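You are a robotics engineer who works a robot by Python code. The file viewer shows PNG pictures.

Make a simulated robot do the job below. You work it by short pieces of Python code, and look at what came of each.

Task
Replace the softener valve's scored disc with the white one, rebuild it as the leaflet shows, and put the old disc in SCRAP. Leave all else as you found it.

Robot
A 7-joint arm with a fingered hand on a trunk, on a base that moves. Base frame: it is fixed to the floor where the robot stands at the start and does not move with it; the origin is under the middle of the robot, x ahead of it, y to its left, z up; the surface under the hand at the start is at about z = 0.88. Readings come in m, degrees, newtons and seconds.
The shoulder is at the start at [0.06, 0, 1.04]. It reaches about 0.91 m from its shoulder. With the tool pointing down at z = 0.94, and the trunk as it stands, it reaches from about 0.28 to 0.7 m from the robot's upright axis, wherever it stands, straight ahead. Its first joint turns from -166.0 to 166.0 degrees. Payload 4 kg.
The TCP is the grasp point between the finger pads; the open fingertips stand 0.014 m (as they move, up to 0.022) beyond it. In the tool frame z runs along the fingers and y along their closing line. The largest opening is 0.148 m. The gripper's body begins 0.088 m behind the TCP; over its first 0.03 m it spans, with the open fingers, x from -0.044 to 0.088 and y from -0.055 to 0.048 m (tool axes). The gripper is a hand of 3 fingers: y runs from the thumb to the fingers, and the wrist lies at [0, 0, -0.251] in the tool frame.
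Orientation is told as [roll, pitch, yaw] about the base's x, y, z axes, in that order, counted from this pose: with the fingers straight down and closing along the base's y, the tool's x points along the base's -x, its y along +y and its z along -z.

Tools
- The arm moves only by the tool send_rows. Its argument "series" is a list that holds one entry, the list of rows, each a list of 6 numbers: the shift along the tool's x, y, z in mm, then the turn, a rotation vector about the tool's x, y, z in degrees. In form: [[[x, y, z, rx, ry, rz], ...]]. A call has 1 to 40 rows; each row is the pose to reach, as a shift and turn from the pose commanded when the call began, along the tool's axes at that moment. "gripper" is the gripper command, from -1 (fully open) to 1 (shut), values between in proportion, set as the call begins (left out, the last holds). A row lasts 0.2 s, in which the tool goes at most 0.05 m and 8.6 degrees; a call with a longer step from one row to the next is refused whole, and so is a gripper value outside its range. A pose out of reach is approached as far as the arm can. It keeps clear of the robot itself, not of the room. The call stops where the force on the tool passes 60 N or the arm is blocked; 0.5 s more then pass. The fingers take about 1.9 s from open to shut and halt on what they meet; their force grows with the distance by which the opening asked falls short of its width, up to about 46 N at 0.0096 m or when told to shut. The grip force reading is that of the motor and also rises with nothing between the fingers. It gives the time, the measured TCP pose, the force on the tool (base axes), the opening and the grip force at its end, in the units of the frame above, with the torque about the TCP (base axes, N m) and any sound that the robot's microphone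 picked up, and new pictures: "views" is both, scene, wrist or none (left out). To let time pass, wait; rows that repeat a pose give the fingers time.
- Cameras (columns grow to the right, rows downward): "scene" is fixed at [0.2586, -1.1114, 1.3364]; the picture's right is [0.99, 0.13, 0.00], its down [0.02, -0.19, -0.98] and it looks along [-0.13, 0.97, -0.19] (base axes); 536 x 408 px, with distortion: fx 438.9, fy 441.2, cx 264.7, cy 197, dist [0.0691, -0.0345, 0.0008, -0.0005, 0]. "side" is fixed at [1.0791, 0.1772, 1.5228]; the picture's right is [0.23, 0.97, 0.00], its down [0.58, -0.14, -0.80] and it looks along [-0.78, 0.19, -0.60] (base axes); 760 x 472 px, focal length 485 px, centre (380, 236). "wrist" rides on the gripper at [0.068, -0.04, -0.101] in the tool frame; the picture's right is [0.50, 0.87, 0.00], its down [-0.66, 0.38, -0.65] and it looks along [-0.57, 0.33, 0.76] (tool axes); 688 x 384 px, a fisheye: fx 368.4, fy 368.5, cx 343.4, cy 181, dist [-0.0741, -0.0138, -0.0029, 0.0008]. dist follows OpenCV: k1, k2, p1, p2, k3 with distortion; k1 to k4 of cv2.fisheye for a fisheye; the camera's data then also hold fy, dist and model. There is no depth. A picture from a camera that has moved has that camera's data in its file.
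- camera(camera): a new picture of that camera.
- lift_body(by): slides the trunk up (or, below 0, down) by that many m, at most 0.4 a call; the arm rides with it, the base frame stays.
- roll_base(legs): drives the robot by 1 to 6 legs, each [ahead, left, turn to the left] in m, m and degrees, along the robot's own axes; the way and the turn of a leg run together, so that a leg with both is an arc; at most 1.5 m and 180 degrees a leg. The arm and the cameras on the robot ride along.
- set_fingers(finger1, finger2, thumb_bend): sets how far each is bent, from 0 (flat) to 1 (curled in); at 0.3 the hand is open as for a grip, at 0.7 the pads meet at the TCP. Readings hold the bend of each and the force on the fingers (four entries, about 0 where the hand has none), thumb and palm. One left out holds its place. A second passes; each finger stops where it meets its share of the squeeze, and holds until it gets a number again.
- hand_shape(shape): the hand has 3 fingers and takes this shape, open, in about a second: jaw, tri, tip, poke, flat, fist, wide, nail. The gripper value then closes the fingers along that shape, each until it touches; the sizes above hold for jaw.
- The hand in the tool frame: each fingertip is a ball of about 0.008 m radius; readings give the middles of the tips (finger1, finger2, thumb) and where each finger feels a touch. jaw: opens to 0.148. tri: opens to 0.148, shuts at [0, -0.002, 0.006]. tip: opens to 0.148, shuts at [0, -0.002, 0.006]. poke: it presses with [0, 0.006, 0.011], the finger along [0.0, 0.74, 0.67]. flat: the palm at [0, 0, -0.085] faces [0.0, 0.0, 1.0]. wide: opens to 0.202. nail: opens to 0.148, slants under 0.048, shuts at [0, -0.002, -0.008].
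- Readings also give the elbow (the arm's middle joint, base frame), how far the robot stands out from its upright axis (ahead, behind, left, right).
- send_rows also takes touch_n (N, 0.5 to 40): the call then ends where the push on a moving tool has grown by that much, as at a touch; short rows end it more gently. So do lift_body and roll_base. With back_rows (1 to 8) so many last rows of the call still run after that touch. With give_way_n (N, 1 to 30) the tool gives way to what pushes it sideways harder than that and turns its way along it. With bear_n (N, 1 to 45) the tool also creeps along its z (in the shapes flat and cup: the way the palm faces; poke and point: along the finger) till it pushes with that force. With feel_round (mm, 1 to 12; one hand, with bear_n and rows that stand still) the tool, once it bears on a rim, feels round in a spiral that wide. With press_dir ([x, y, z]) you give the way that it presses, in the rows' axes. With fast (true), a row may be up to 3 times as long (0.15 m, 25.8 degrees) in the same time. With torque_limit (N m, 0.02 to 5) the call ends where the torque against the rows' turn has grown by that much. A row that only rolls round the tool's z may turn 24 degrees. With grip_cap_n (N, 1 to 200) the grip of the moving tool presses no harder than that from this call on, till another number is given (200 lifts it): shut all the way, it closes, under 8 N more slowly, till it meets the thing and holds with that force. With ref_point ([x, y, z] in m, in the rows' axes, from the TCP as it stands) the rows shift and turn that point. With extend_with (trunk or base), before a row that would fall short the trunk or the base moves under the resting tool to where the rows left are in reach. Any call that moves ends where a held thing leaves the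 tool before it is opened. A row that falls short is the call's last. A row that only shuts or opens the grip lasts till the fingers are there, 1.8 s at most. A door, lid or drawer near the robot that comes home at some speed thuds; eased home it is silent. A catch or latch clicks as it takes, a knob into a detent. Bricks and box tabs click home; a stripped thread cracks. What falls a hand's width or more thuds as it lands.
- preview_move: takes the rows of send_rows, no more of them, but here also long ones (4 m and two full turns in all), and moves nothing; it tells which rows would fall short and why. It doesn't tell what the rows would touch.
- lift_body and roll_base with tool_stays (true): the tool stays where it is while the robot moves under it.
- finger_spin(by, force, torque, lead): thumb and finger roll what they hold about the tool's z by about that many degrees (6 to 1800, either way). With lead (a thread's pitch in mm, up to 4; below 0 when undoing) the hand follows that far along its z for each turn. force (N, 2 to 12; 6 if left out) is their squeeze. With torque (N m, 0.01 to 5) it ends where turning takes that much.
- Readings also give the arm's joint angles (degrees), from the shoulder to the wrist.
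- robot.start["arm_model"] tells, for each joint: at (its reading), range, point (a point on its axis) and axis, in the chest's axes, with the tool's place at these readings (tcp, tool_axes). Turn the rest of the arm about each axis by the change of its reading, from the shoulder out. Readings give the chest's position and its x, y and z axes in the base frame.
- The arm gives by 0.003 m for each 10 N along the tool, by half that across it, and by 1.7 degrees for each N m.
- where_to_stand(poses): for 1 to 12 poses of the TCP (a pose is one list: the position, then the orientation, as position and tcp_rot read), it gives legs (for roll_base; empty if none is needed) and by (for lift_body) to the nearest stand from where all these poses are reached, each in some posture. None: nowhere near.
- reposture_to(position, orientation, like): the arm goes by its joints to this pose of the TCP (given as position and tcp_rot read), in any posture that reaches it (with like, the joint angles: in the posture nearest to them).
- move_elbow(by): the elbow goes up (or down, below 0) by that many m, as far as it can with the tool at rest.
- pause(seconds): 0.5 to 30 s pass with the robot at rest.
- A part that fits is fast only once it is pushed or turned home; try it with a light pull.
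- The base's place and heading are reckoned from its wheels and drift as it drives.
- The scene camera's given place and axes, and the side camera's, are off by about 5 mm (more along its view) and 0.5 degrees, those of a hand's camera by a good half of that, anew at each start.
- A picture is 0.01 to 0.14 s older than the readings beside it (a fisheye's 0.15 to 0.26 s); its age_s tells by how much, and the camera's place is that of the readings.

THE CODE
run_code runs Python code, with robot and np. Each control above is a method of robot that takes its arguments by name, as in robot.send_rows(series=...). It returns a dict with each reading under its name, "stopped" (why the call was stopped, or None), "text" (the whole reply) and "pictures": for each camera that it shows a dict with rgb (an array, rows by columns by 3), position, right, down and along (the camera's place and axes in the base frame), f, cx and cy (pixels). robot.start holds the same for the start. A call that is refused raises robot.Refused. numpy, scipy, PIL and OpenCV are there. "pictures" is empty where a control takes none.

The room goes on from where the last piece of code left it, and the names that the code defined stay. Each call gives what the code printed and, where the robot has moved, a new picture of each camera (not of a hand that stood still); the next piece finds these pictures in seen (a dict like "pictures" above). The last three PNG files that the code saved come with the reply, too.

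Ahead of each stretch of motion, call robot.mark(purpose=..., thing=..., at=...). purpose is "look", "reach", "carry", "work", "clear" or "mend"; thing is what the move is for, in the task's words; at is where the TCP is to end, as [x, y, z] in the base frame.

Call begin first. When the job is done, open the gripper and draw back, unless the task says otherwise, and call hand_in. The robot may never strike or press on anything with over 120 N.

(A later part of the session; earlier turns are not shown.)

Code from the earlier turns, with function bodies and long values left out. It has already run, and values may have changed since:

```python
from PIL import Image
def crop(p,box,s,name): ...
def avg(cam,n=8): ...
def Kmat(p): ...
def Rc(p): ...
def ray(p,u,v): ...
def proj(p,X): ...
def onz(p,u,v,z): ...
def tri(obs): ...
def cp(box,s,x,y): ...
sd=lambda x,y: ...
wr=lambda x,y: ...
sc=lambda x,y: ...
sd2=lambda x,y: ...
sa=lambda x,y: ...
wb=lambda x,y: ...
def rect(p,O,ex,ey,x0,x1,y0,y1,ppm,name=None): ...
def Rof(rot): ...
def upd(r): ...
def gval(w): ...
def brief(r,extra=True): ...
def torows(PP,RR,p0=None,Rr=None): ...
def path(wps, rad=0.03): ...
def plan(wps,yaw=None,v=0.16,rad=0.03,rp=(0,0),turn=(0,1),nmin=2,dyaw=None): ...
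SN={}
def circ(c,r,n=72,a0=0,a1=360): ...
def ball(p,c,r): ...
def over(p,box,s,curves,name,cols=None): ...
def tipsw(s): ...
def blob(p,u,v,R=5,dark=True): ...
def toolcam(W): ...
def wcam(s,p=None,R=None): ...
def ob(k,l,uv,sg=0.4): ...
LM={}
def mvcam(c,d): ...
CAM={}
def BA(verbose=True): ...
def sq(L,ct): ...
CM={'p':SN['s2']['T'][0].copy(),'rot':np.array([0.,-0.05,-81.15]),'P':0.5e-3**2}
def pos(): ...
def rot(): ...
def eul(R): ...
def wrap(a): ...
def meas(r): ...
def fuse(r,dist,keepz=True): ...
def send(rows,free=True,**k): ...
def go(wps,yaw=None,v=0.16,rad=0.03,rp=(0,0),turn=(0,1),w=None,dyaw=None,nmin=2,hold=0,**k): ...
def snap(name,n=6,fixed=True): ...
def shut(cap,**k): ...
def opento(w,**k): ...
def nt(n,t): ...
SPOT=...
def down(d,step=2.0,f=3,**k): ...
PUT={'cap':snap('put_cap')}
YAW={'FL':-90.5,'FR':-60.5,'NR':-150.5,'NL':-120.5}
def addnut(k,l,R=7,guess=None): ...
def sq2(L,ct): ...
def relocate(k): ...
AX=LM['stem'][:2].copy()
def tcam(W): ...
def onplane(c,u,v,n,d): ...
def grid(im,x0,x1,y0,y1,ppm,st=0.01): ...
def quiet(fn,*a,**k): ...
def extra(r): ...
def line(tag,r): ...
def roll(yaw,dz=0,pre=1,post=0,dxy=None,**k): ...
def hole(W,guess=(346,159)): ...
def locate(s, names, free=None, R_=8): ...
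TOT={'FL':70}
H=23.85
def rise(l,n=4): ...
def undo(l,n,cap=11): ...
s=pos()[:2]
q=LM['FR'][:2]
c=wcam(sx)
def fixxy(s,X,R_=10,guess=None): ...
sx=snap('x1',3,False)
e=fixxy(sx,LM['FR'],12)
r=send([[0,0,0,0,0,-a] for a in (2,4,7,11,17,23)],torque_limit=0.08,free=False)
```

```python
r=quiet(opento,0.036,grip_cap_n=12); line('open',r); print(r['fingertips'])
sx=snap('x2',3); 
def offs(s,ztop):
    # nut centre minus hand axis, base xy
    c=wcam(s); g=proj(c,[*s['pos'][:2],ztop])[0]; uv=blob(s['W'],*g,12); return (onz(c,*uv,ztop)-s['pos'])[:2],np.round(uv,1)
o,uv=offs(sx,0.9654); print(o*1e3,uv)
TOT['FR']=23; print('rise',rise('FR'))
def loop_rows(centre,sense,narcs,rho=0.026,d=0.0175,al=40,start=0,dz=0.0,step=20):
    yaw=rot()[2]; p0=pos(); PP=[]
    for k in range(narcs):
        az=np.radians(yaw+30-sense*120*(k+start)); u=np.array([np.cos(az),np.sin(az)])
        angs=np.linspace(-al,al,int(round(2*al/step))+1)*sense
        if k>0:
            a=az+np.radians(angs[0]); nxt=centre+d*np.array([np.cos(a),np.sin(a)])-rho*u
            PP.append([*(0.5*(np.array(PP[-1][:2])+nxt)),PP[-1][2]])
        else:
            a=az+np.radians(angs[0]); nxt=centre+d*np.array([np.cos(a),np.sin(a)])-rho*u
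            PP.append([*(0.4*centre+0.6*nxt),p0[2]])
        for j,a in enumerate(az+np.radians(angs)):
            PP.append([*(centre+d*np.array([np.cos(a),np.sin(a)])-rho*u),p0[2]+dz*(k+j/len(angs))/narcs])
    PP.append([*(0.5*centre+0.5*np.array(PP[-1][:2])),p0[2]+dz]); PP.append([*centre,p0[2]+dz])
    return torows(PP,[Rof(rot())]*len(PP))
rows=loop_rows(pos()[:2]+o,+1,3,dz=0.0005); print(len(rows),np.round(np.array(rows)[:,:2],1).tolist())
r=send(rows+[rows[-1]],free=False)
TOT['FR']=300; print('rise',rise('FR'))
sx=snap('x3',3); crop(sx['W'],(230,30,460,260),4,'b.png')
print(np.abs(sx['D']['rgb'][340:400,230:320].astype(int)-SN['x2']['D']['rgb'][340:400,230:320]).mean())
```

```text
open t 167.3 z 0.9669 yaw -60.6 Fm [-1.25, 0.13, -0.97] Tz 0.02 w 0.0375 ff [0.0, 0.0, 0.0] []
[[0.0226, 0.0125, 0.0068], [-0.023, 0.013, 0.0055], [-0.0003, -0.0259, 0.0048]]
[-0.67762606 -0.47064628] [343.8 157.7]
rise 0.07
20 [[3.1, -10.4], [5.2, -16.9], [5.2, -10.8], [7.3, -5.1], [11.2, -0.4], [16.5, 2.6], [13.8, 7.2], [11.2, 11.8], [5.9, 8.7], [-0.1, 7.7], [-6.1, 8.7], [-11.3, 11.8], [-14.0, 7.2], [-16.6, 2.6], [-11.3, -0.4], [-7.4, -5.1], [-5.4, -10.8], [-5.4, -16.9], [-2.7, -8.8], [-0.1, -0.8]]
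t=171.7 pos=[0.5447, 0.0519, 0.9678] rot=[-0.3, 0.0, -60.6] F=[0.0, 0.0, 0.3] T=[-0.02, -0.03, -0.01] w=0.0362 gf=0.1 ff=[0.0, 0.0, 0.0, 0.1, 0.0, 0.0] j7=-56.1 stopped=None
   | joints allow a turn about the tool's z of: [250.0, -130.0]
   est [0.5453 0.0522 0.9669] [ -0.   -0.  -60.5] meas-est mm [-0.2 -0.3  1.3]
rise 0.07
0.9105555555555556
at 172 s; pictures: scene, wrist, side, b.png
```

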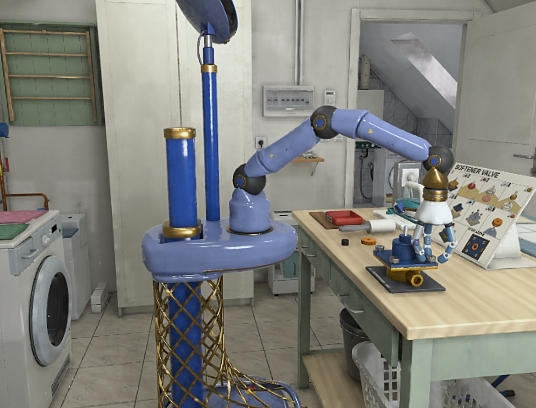

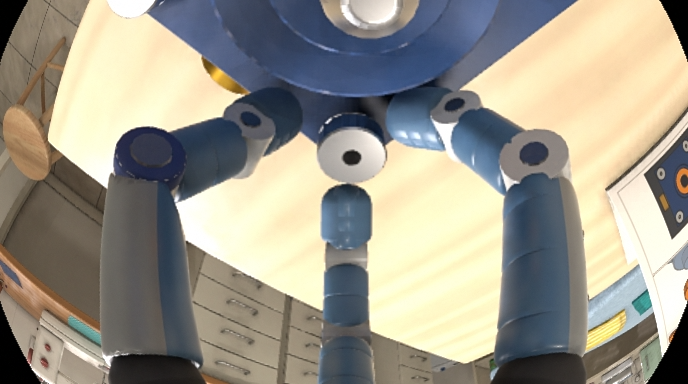

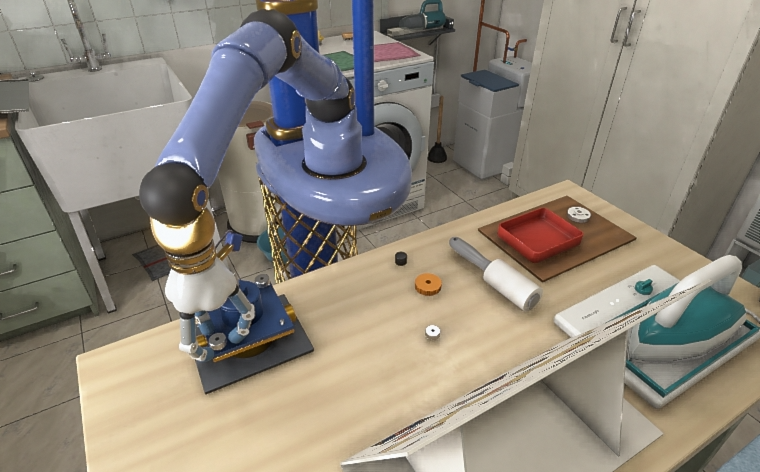

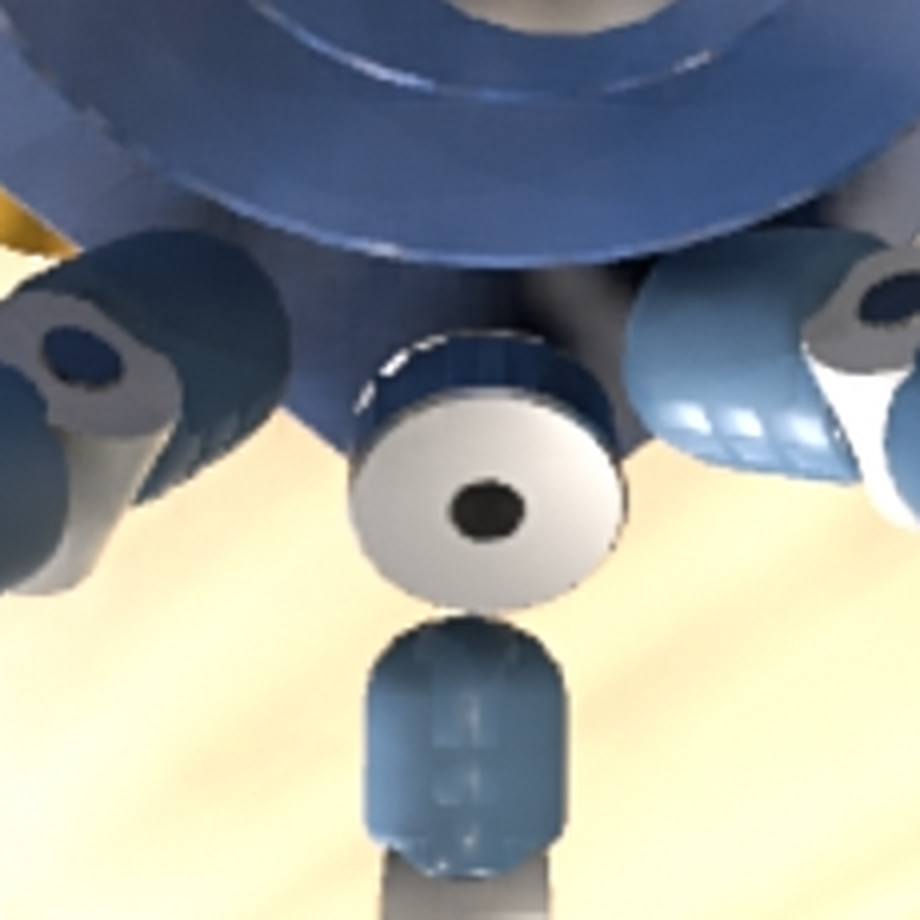

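```python
TOT['FR']=23
print(np.abs(SN['x3']['D']['rgb'][333:352,208:228].astype(int)-SN['x2']['D']['rgb'][333:352,208:228]).mean())
ims=[np.array(crop(SN[k]['D'],(198,322,238,357),12,'a.png')) for k in ['x2','x3']]
CEN=pos()[:2]
rows=loop_rows(CEN,+1,3,d=0.016)
PEND=[pos()+Rof(rot())@np.array(x[:3])/1000 for x in rows]
r=send(rows[:4]+[rows[3]]*3,free=False); print(r['fingertips'])
sx=snap('x4',3); ims.append(np.array(crop(sx['D'],(198,322,238,357),12,'a.png')))
Image.fromarray(np.hstack(ims)).save('a.png'); crop(sx['W'],(230,30,460,260),4,'b.png')
```

```text
3.793859649122807
t=173.6 pos=[0.5368, 0.0556, 0.9653] rot=[-0.3, 0.0, -60.7] F=[1.7, -2.9, -0.8] T=[-0.03, 0.0, -0.02] w=0.0366 gf=0.0 ff=[0.1, 3.1, 0.0, 0.1, 0.0, 0.0] j7=-56.0 stopped=None
   | mean force: [1.19, -2.01, -0.26]
   | touch: [-, [-0.0184, 0.0111, 0.006], -]
   | joints allow a turn about the tool's z of: [250.0, -130.0]
   est [0.5367 0.0573 0.9669] [ -0.   -0.  -60.5] meas-est mm [ 0.7 -1.4 -0.9]
[[0.0227, 0.0135, 0.0056], [-0.024, 0.0124, 0.0063], [-0.0004, -0.0265, 0.0063]]
at 174 s; pictures: scene, wrist, side, a.png, b.png
```

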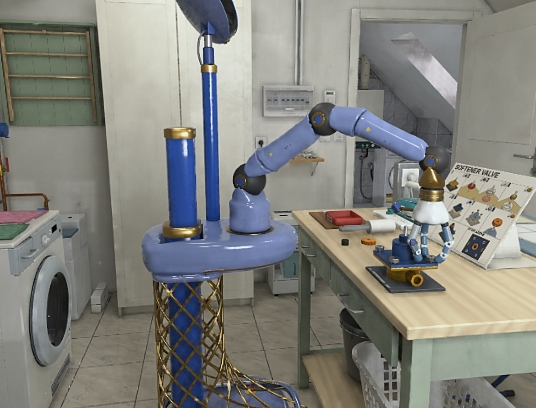

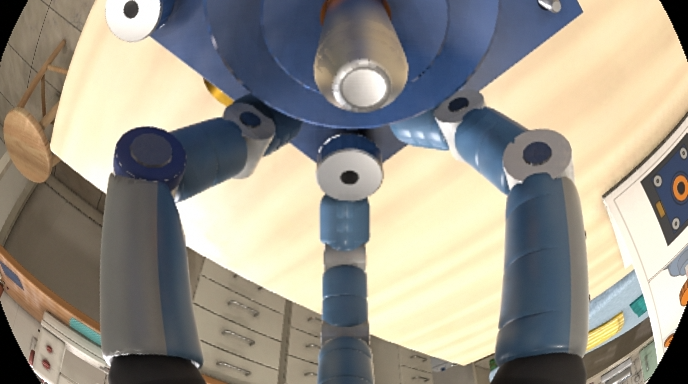

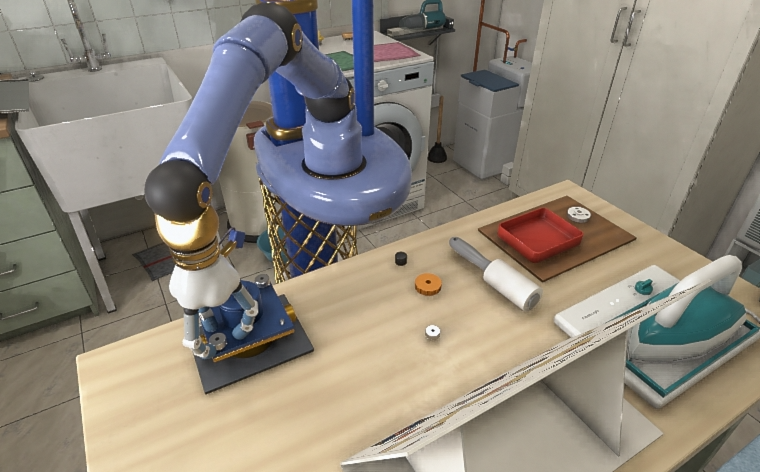

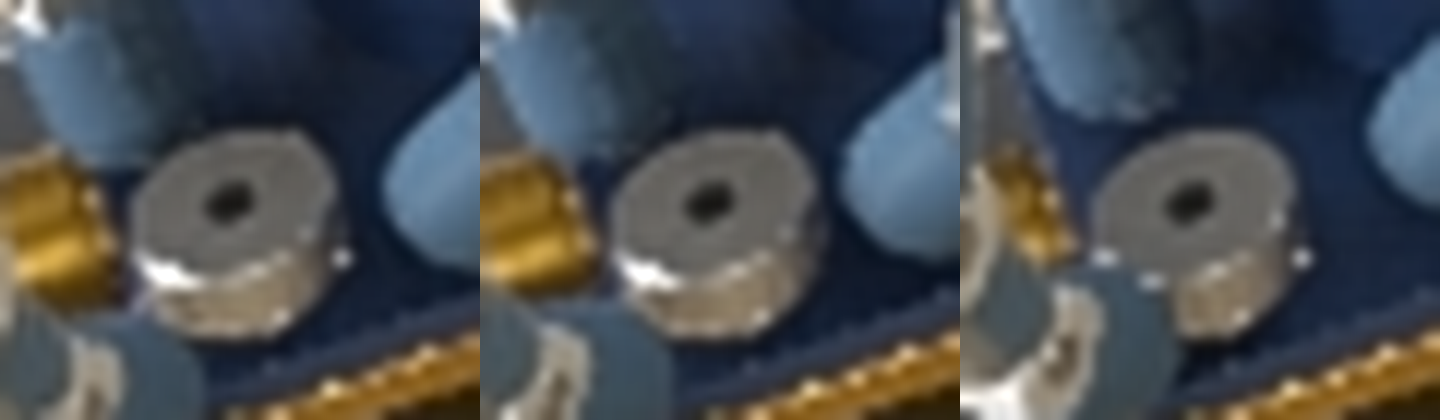

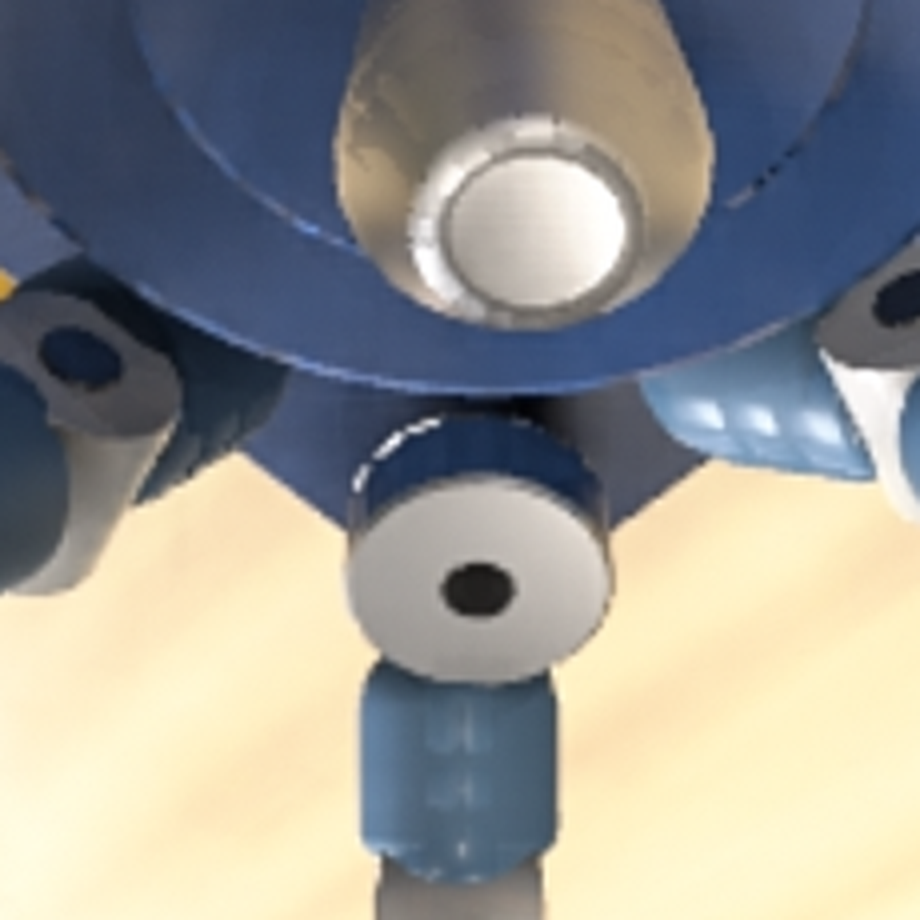

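```python
rows=loop_rows(CEN,+1,4,d=0.0135,al=36,step=18,dz=0.0005)[3:]
print(len(rows))
r=send(rows+[rows[-1]]*2,free=False)
TOT['FR']=300; print('rise',rise('FR'))
sx=snap('x5',3); ims.append(np.array(crop(sx['D'],(198,322,238,357),12,'a.png')))
Image.fromarray(np.hstack(ims[-3:])).save('a.png'); crop(sx['W'],(230,30,460,260),4,'b.png')
print(np.abs(sx['D']['rgb'][340:400,230:320].astype(int)-SN['x2']['D']['rgb'][340:400,230:320]).mean())
```

```text
23
t=178.8 pos=[0.5445, 0.0529, 0.9662] rot=[-0.3, 0.0, -60.6] F=[0.0, 0.4, 0.2] T=[0.0, 0.01, -0.01] w=0.0362 gf=0.0 ff=[0.1, 0.0, 0.0, 0.0, 0.1, 0.0] j7=-56.0 stopped=None
   | mean force: [-0.17, -0.21, -0.15]
   | joints allow a turn about the tool's z of: [250.0, -130.0]
   est [0.5453 0.0522 0.9674] [ -0.   -0.  -60.5] meas-est mm [-0.3  1.  -0.3]
rise 0.43
0.996358024691358
at 179 s; pictures: scene, wrist, side, a.png, b.png
```

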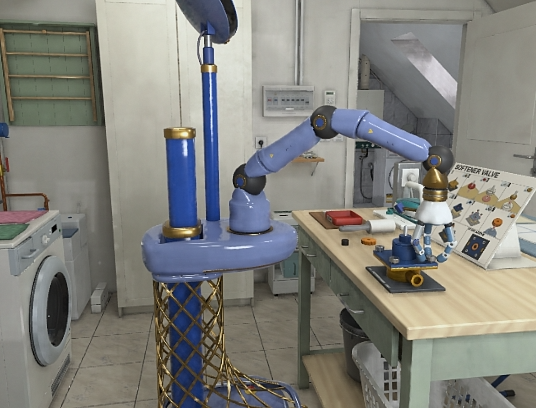

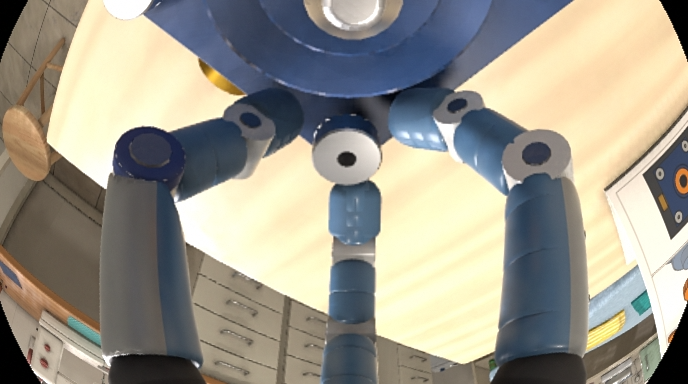

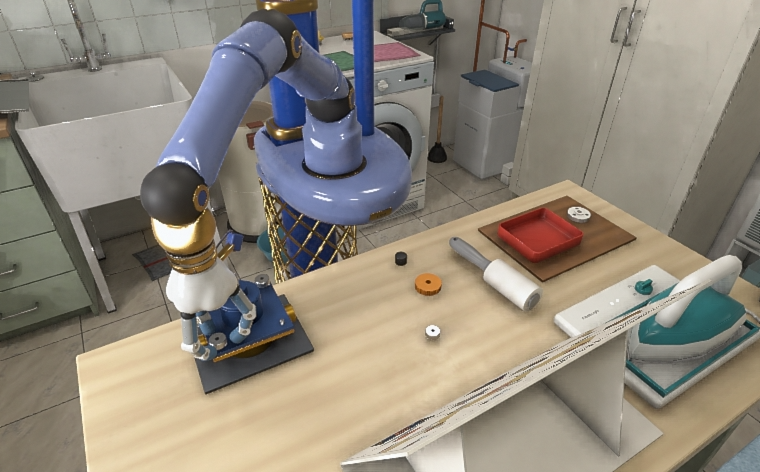

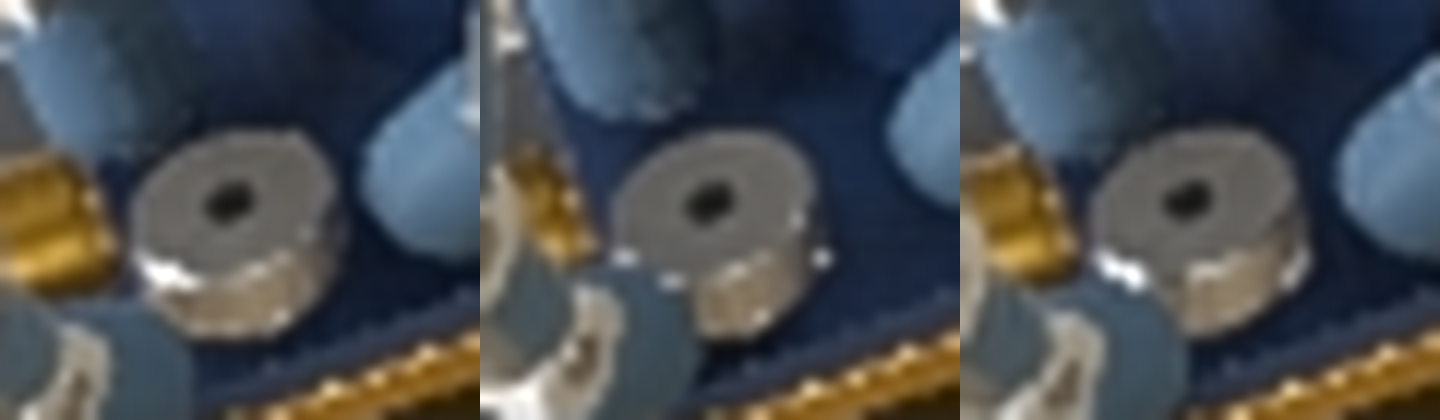

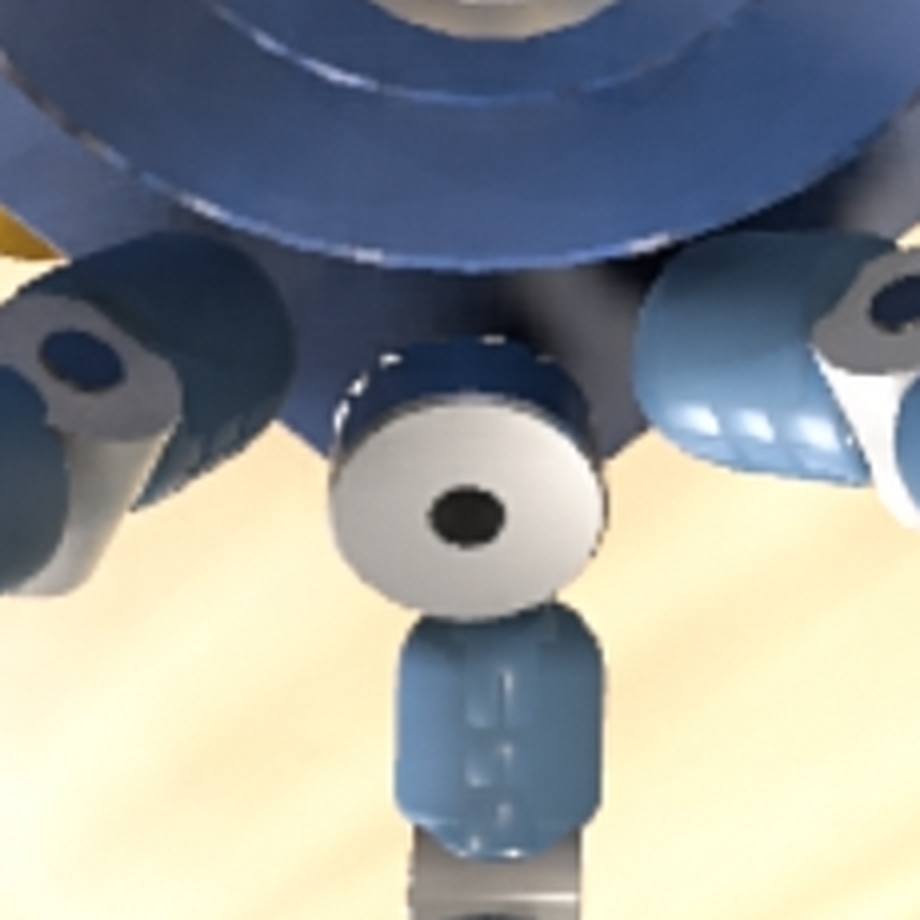

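```python
def loop_pts(centre,sense,narcs,dome,rho=0.0262,d=0.0132,dz=0.0,start=0,n=4,far=38,near=54):
    yaw=rot()[2]; z0=pos()[2]; PP=[]
    for k in range(narcs):
        azd=yaw+30-sense*120*(k+start); az=np.radians(azd); u=np.array([np.cos(az),np.sin(az)])
        isfar=abs(wrap(azd-dome))>150
        al=far if isfar else near
        angs=np.linspace(-al,al,n+(0 if isfar else 1)+1)*sense
        arc=[centre+d*np.array([np.cos(a),np.sin(a)])-rho*u for a in az+np.radians(angs)]
        prev=np.array(PP[-1][:2]) if PP else pos()[:2]
        PP.append([*(0.5*(prev+arc[0])),z0+dz*k/narcs])
        for j,a in enumerate(arc): PP.append([*a,z0+dz*(k+j/len(arc))/narcs])
    PP.append([*(0.5*centre+0.5*np.array(PP[-1][:2])),z0+dz]); PP.append([*centre,z0+dz])
    return PP
def dome_az(l): v=AX-LM[l][:2]; return np.degrees(np.arctan2(v[1],v[0]))
def clearance(PP,l):
    yaw=rot()[2]; m=9
    for p in PP:
        for a in (30,150,270):
            u=np.array([np.cos(np.radians(yaw+a)),np.sin(np.radians(yaw+a))])
            for r_,w_ in ((0.026,0.010),(0.034,0.010),(0.041,0.0095),(0.048,0.009)): m=min(m,np.linalg.norm(np.array(p[:2])+r_*u-AX)-0.032-w_)
    return round(m*1e3,1)
def spin(l,centre,sense,narcs,dz,**k):
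    PP=loop_pts(centre,sense,narcs,dome_az(l),dz=dz,**k); PP+=[PP[-1]]*(1 if len(PP)<40 else 0)
    cl=clearance(PP,l); assert cl>0.5 and len(PP)<=40,(cl,len(PP))
    r=quiet(send,torows(PP,[Rof(rot())]*len(PP)),free=False); line('spin cl=%s n=%d'%(cl,len(PP)),r); return r
r=spin('FR',CEN,+1,5,0.0005,start=1)
TOT['FR']=400; print('rise',rise('FR'))
sx=snap('x6',3); crop(sx['W'],(230,30,460,260),4,'b.png')
```

```text
spin cl=0.6 n=37 t 186.7 z 0.9676 yaw -60.6 Fm None Tz 0.01 w 0.0351 ff [0.0, 0.0, 0.0] []
rise 1.1
at 187 s; pictures: scene, wrist, side, b.png
```

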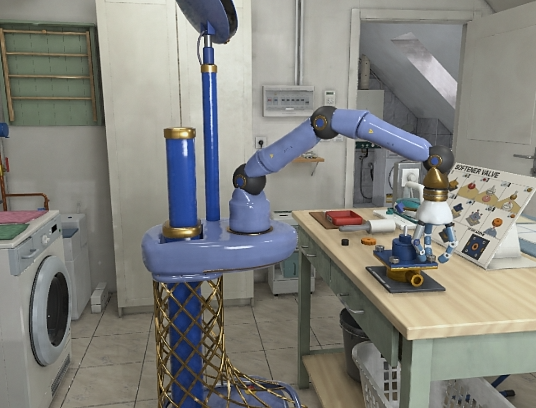

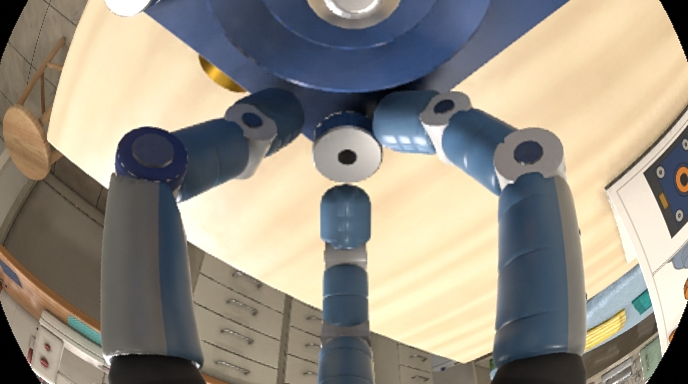

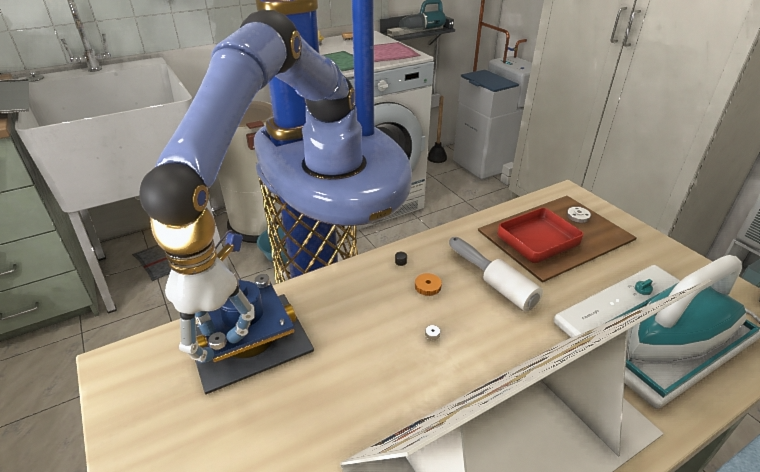

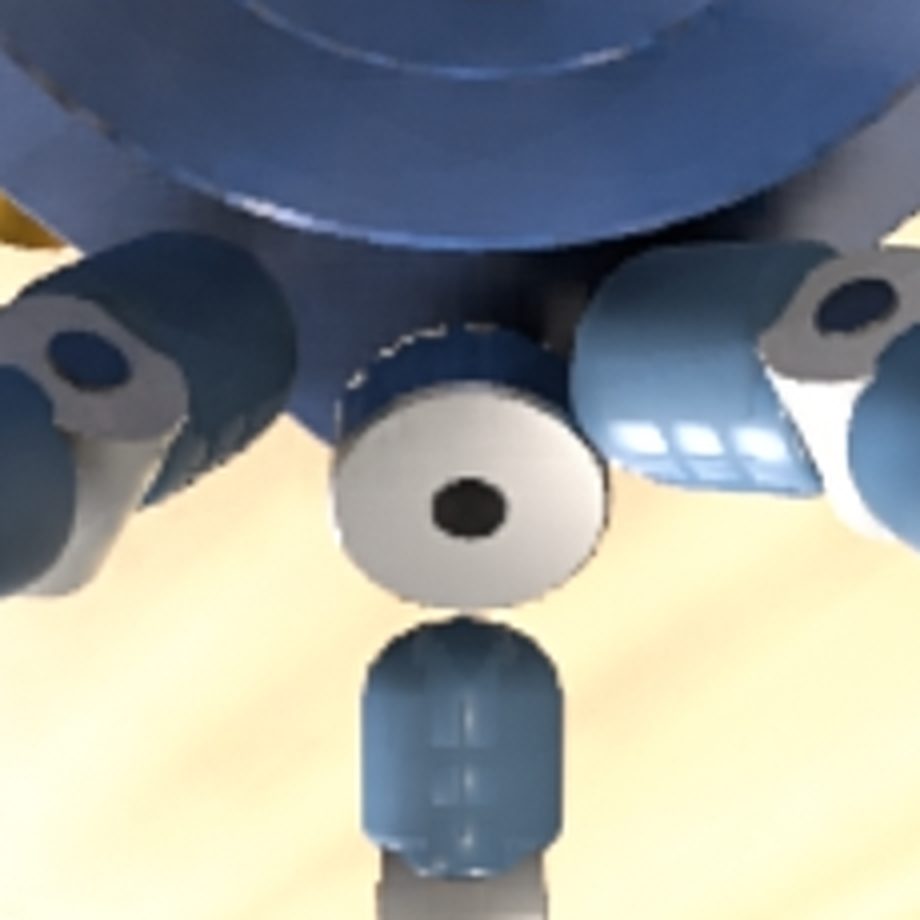

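```python
st=0
for i in range(3):
    h=rise('FR'); TOT['FR']=h*360
    n=int(min(5,(2.62-h)/0.15))
    if n<2: break
    r=spin('FR',CEN,+1,n,0.00013*n,start=st); st=(st+n)%3
    TOT['FR']+=48*n; print('rise',rise('FR'))
sx=snap('x7',3); crop(sx['W'],(230,30,460,260),4,'b.png'); print(pos())
```

```text
spin cl=0.6 n=36 t 194.4 z 0.9685 yaw -60.6 Fm None Tz 0.04 w 0.0353 ff [0.0, 0.0, 0.0] []
rise 2.18
spin cl=0.6 n=16 t 198.1 z 0.9676 yaw -60.6 Fm None Tz -0.02 w 0.0354 ff [0.1, 0.0, 0.1] []
rise 2.6
[0.54528614 0.05219562 0.96883603]
at 198 s; pictures: scene, wrist, side, b.png
```

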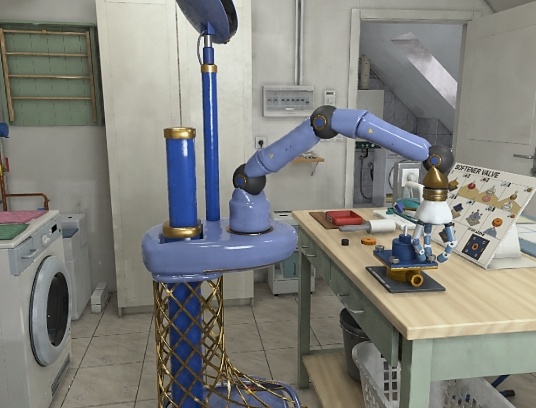

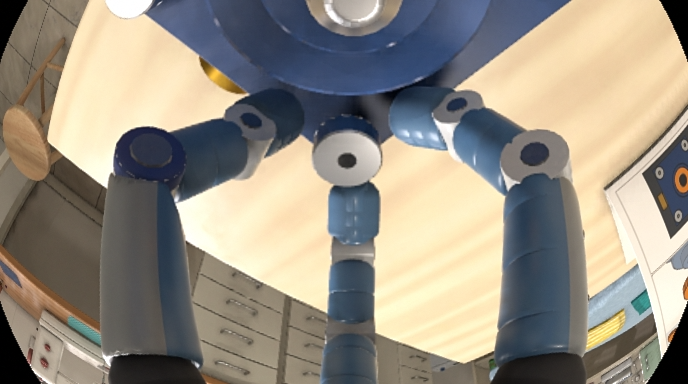

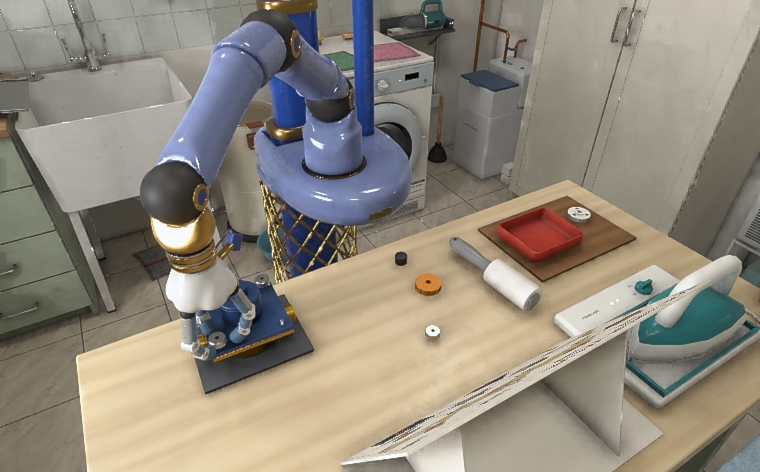

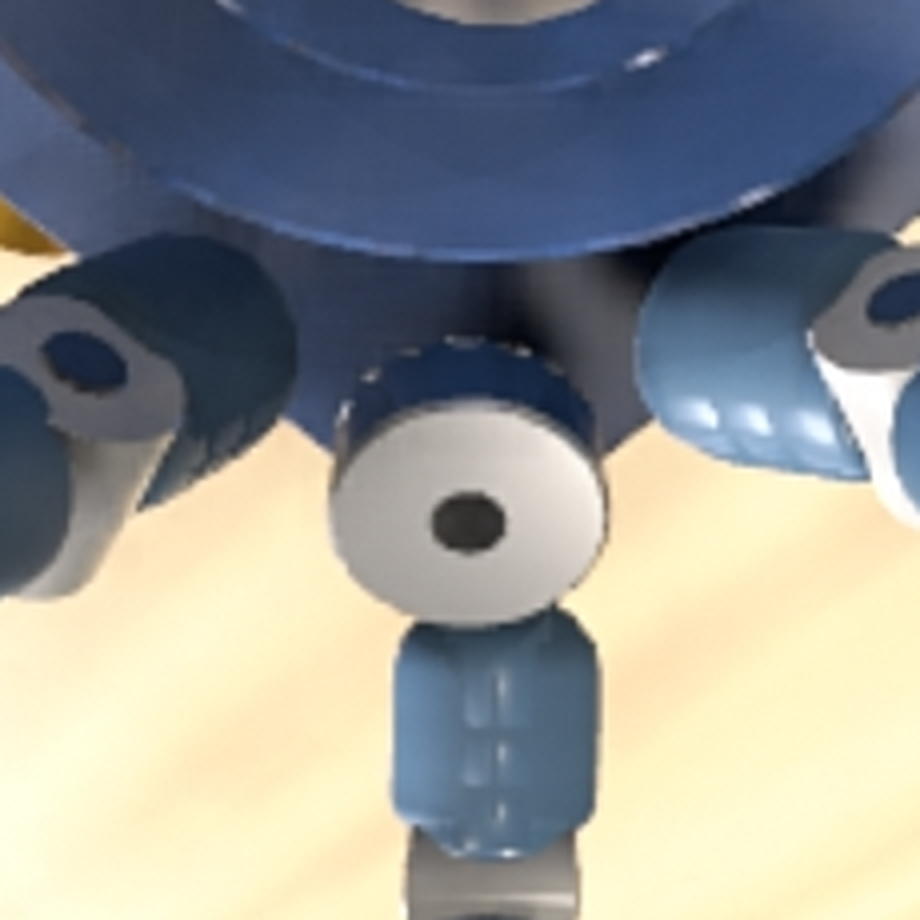

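```python
def finish_undo(l,n=7,cap=11):
    y0=YAW[l]
    for i in range(n):
        r=roll(y0-H,dz=-0.0019 if i else 0,pre=1 if i else 0,gripper=gval(0.032))
        if r['stopped'] or max(r['finger forces'])>0.8: line('back',r)
        r=roll(y0+H,dz=0.002,post=2,gripper=1.0,grip_cap_n=cap); TOT[l]+=2*H; h=rise(l); line('turn %d %s'%(TOT[l],h),r)
        if r['stopped'] or r['mean force'][2]>-0.8 or h>4.0: return True
    return False
TOT['FR']=2.6*360
print(finish_undo('FR'))
sx=snap('x8',3); crop(sx['W'],(230,30,460,260),4,'b.png'); print(pos())
```

```text
turn 983 2.81 t 200.6 z 0.968 yaw -36.4 Fm [0.86, 0.17, -3.42] Tz -0.01 w 0.0204 ff [9.7, 8.4, 8.3] []
turn 1031 2.91 t 204.4 z 0.9686 yaw -36.6 Fm [1.1, -0.94, -3.02] Tz -0.01 w 0.0204 ff [7.4, 8.9, 10.0] []
turn 1079 2.97 t 207.9 z 0.9691 yaw -36.6 Fm [-0.65, -0.59, -4.67] Tz 0.04 w 0.0201 ff [8.5, 9.6, 9.5] []
turn 1126 5.09 t 212.3 z 0.9704 yaw -36.6 Fm [0.3, -0.2, -0.19] Tz 0.02 w 0.0204 ff [6.7, 7.9, 5.9] []
True
[0.54528721 0.05219696 0.97113602]
at 212 s; pictures: scene, wrist, side, b.png
```

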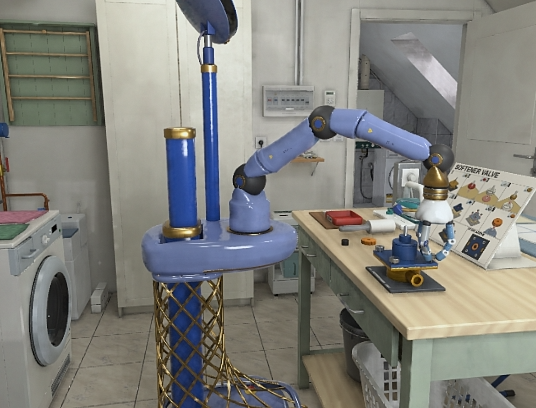

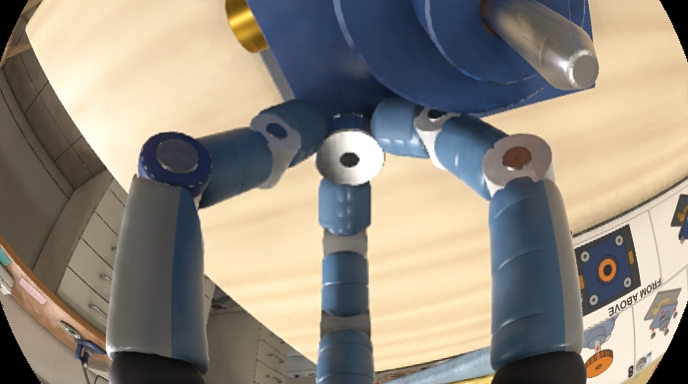

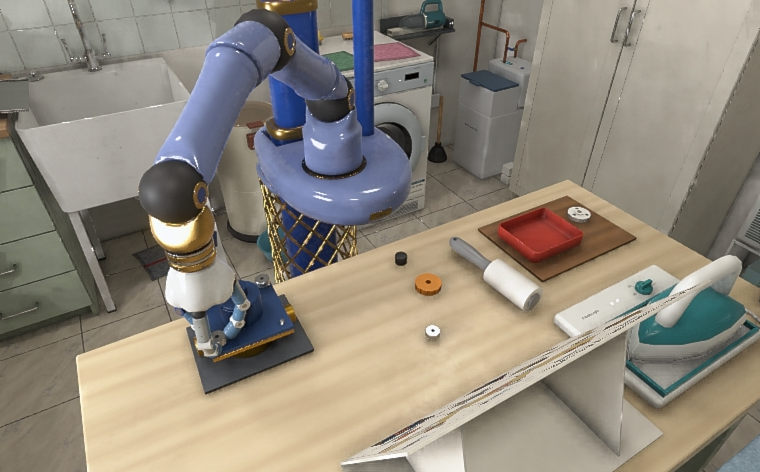

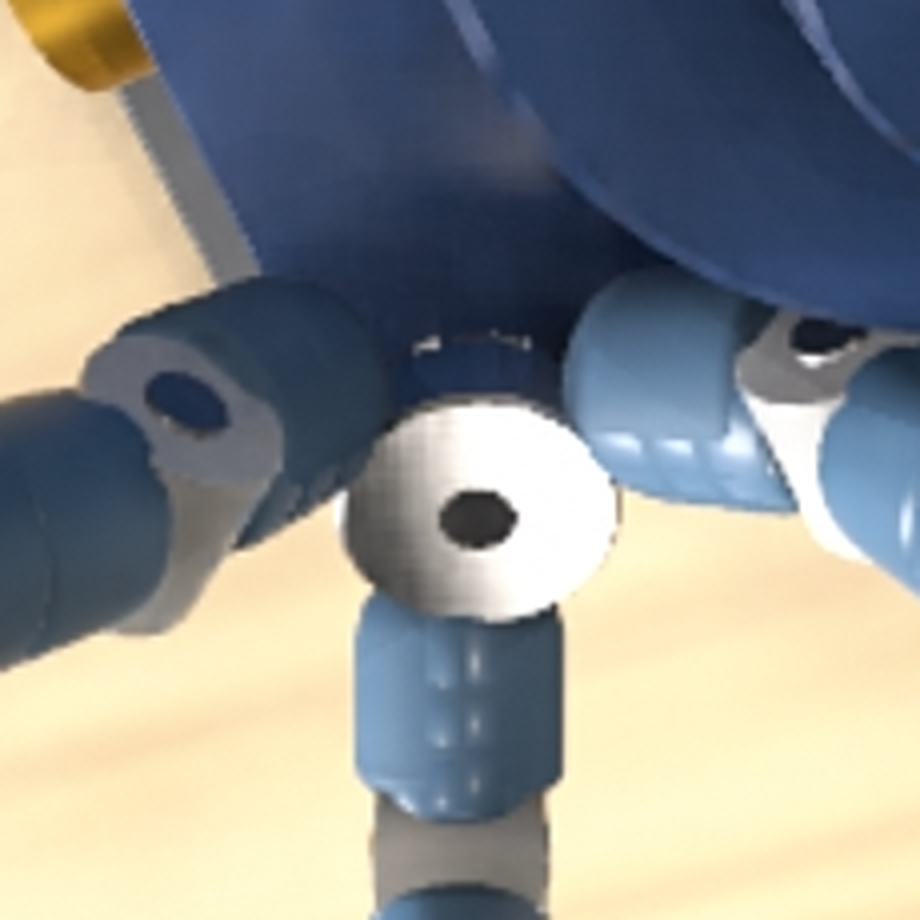

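```python
def putnut(name,yaw,zc=1.062):
    q=pos()[:2]; s=SPOT[name]
    robot.mark(purpose='carry',thing='thumb nut',at=[*s,0.898])
    r=go([[*q,zc],[*(q*0.4+s*0.6),zc-0.01],[*s,0.96],[*s,0.904]],yaw=yaw,v=0.18,rad=[0.025,0.06,0.03],turn=(0.2,0.9))
    assert not r['stopped'] and r['grip_width']>0.015
    r=down(0.012,step=1.5,f=2.5)
    assert r['stopped']
    robot.mark(purpose='clear',thing='thumb nut',at=pos().round(4).tolist())
    r=opento(0.036)
    PUT[name]=snap('put_'+name)
    crop(PUT[name]['W'],(230,30,460,260),4,'b.png')
putnut('n2',-66)
```

```text
t=216.3 pos=[0.4868, 0.3633, 0.9035] rot=[-0.3, 0.3, -65.8] F=[-0.1, -0.7, -0.6] T=[0.0, 0.05, -0.01] w=0.0206 gf=7.1 ff=[7.7, 8.5, 0.0, 0.0, 5.1, 0.0] j7=-16.7 stopped=None
   | touch: [[0.0101, 0.0078, 0.0045], [-0.0115, 0.0065, 0.0065], [-0.0001, -0.0102, 0.0049]]
   | joints allow a turn about the tool's z of: [240.0, -200.0]
   est [0.4872 0.3633 0.9042] [ -0.1   0.1 -65.9] meas-est mm [-0.   0.3  0.1]
t=218.3 pos=[0.487, 0.3631, 0.8967] rot=[-0.2, 0.3, -65.8] F=[-1.2, 0.0, 0.9] T=[0.0, -0.05, 0.03] w=0.0198 gf=9.6 ff=[9.6, 10.2, 0.0, 0.1, 6.5, 0.1] j7=-16.7 stopped=stopped in row 7: the force on the tool changed by as much as was asked; the commanded pose now lies on the row's line, as far along as the tool got
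   | touch: [[0.0115, 0.0082, 0.0047], [-0.0103, 0.0066, 0.0061], [-0.0002, -0.0096, 0.0051]]
   | joints allow a turn about the tool's z of: [240.0, -200.0]
   | stopped in row 7: the force on the tool changed by as much as was asked; the commanded pose now lies on the row's line, as far along as the tool got
   est [0.4872 0.3633 0.8974] [ -0.1   0.1 -65.9] meas-est mm [ 0.1 -0.4  0. ]
t=219.4 pos=[0.4872, 0.3631, 0.8965] rot=[-0.2, 0.3, -65.8] F=[0.5, -0.4, 0.5] T=[-0.01, 0.01, -0.02] w=0.0364 gf=0.0 ff=[0.0, 0.0, 0.0, 0.0, 0.0, 0.0] j7=-16.7 stopped=None
   | mean force: [-0.24, -0.04, 0.29]
   | joints allow a turn about the tool's z of: [240.0, -200.0]
   est [0.4872 0.3633 0.8974] [ -0.1   0.1 -65.9] meas-est mm [ 0.3 -0.4 -0.2]
at 219 s; pictures: scene, wrist, side, b.png
```

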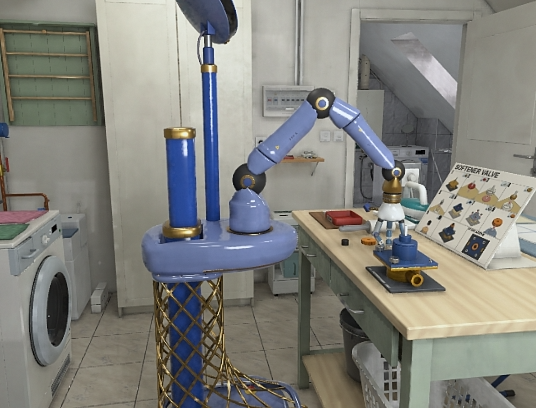

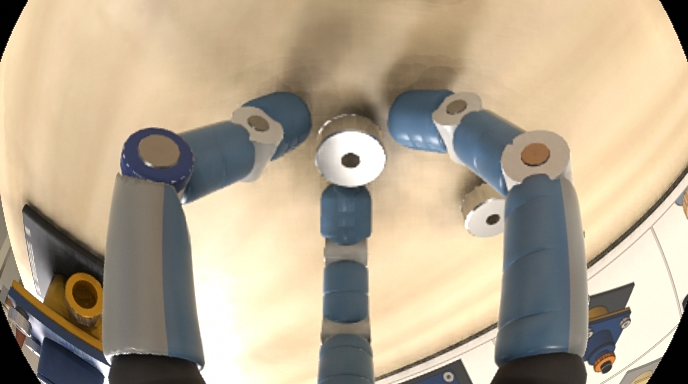

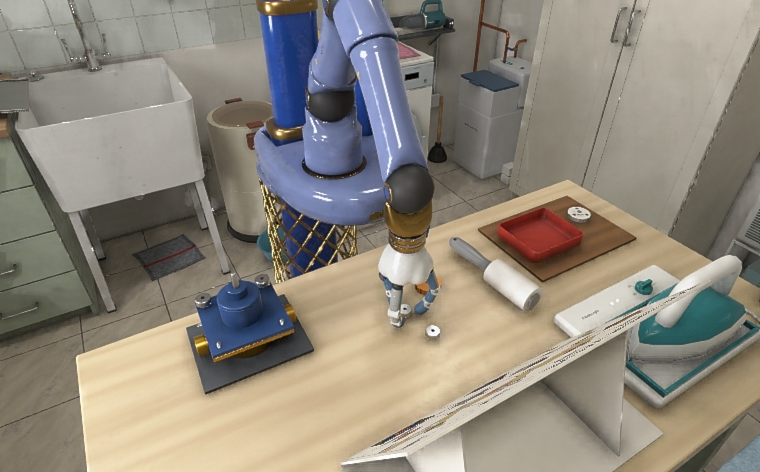

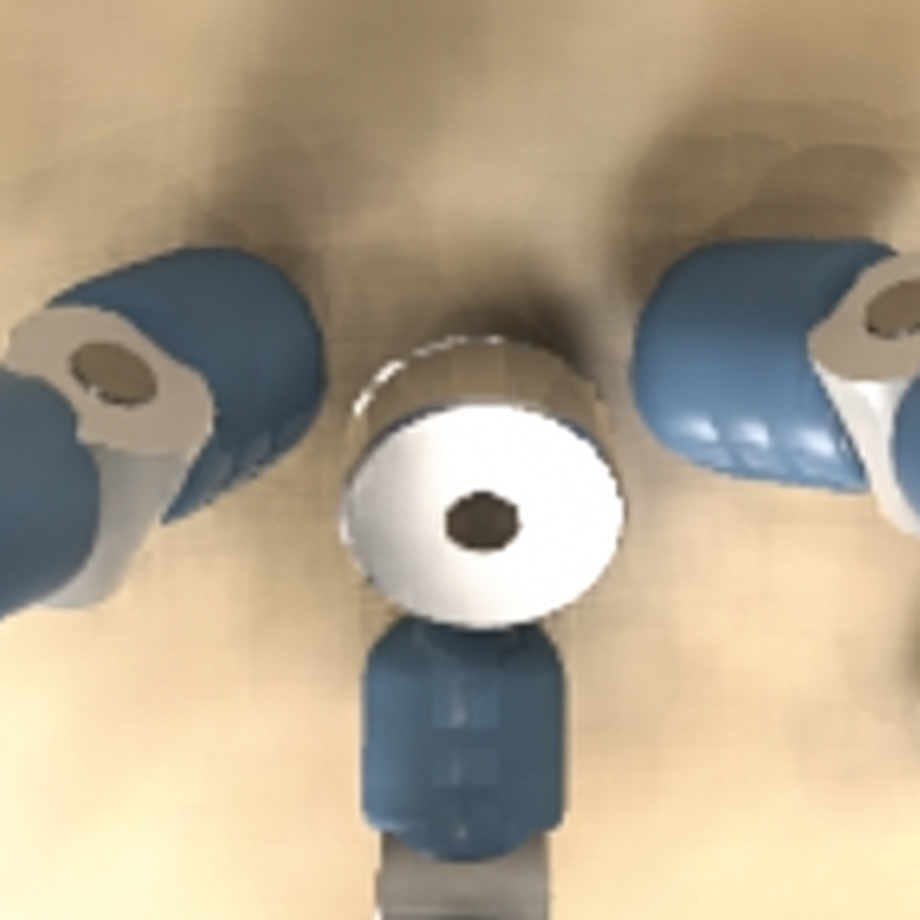

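```python
YAW['NR']=-30.5
def goto_nut(l,zc=1.062):
    s=pos()[:2]; q=LM[l][:2]
    robot.mark(purpose='reach',thing='thumb nut',at=[*q,0.9665])
    r=go([[*s,0.97],[*(q*0.5+s*0.5),zc],[*q,zc+0.003],[*q,0.992]],yaw=YAW[l]-20,v=0.2,rad=[0.04,0.08,0.02],hold=2,turn=(0.1,0.75))
    assert not r['stopped']
    sx=snap('h'+l,4,False); e=fixxy(sx,LM[l]); assert np.linalg.norm(e)<0.004
    CM['p']=CM['p']+e; CM['P']=0.0004**2
    r=go([[*q,0.9665]],v=0.06,yaw=YAW[l]-23,hold=1)
    robot.mark(purpose='work',thing='thumb nut',at=[*q,0.9665])
    r=roll(YAW[l],pre=1,gripper=1.0,grip_cap_n=12); line('crack',r)
    r=quiet(opento,0.036,grip_cap_n=12); line('open',r)
    sx=snap('c'+l,3); o,uv=offs(sx,0.9654); print(o*1e3,uv); TOT[l]=23
    u,v=proj(CAM['D'],LM[l])[0].astype(int); crop(sx['D'],(u-25,v-25,u+25,v+25),12,'a.png'); print('rise',rise(l))
    return pos()[:2]+0.7*o
CEN=goto_nut('NR')
```

```text
t=223.3 pos=[0.4463, 0.0268, 0.9924] rot=[0.1, 0.0, -50.6] F=[0.1, -0.5, 0.6] T=[-0.03, 0.02, 0.0] w=0.0368 gf=0.1 ff=[0.0, 0.1, 0.0, 0.0, 0.0, 0.1] j7=-73.8 stopped=None
   | mean force: [-0.39, -0.14, -0.12]
   | joints allow a turn about the tool's z of: [280.0, -140.0]
   est [0.4478 0.0272 0.9923] [  0.   -0.  -50.5] meas-est mm [-0.4  0.   0.1]
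xy correction mm [0.85 0.02] [345.8 120.2]
t=224.3 pos=[0.448, 0.0266, 0.9646] rot=[0.0, -0.1, -53.5] F=[-0.7, -0.3, 1.0] T=[0.01, 0.04, 0.02] w=0.0368 gf=0.0 ff=[0.0, 0.0, 0.1, 0.0, 0.1, 0.0] j7=-71.4 stopped=None
   | joints allow a turn about the tool's z of: [280.0, -140.0]
   est [0.4489 0.027  0.9663] [ -0.   -0.  -53.5] meas-est mm [-0.4 -0.5 -0.8]
crack t 226.5 z 0.9643 yaw -30.5 Fm None Tz -0.02 w 0.0208 ff [10.2, 10.5, 10.0] []
open t 227.8 z 0.9664 yaw -30.5 Fm [0.95, 0.15, -0.64] Tz 0.0 w 0.0364 ff [0.1, 0.0, 0.0] []
[0.24073286 0.00485797] [346.  159.3]
rise -0.35
at 228 s; pictures: scene, wrist, side, a.png
```

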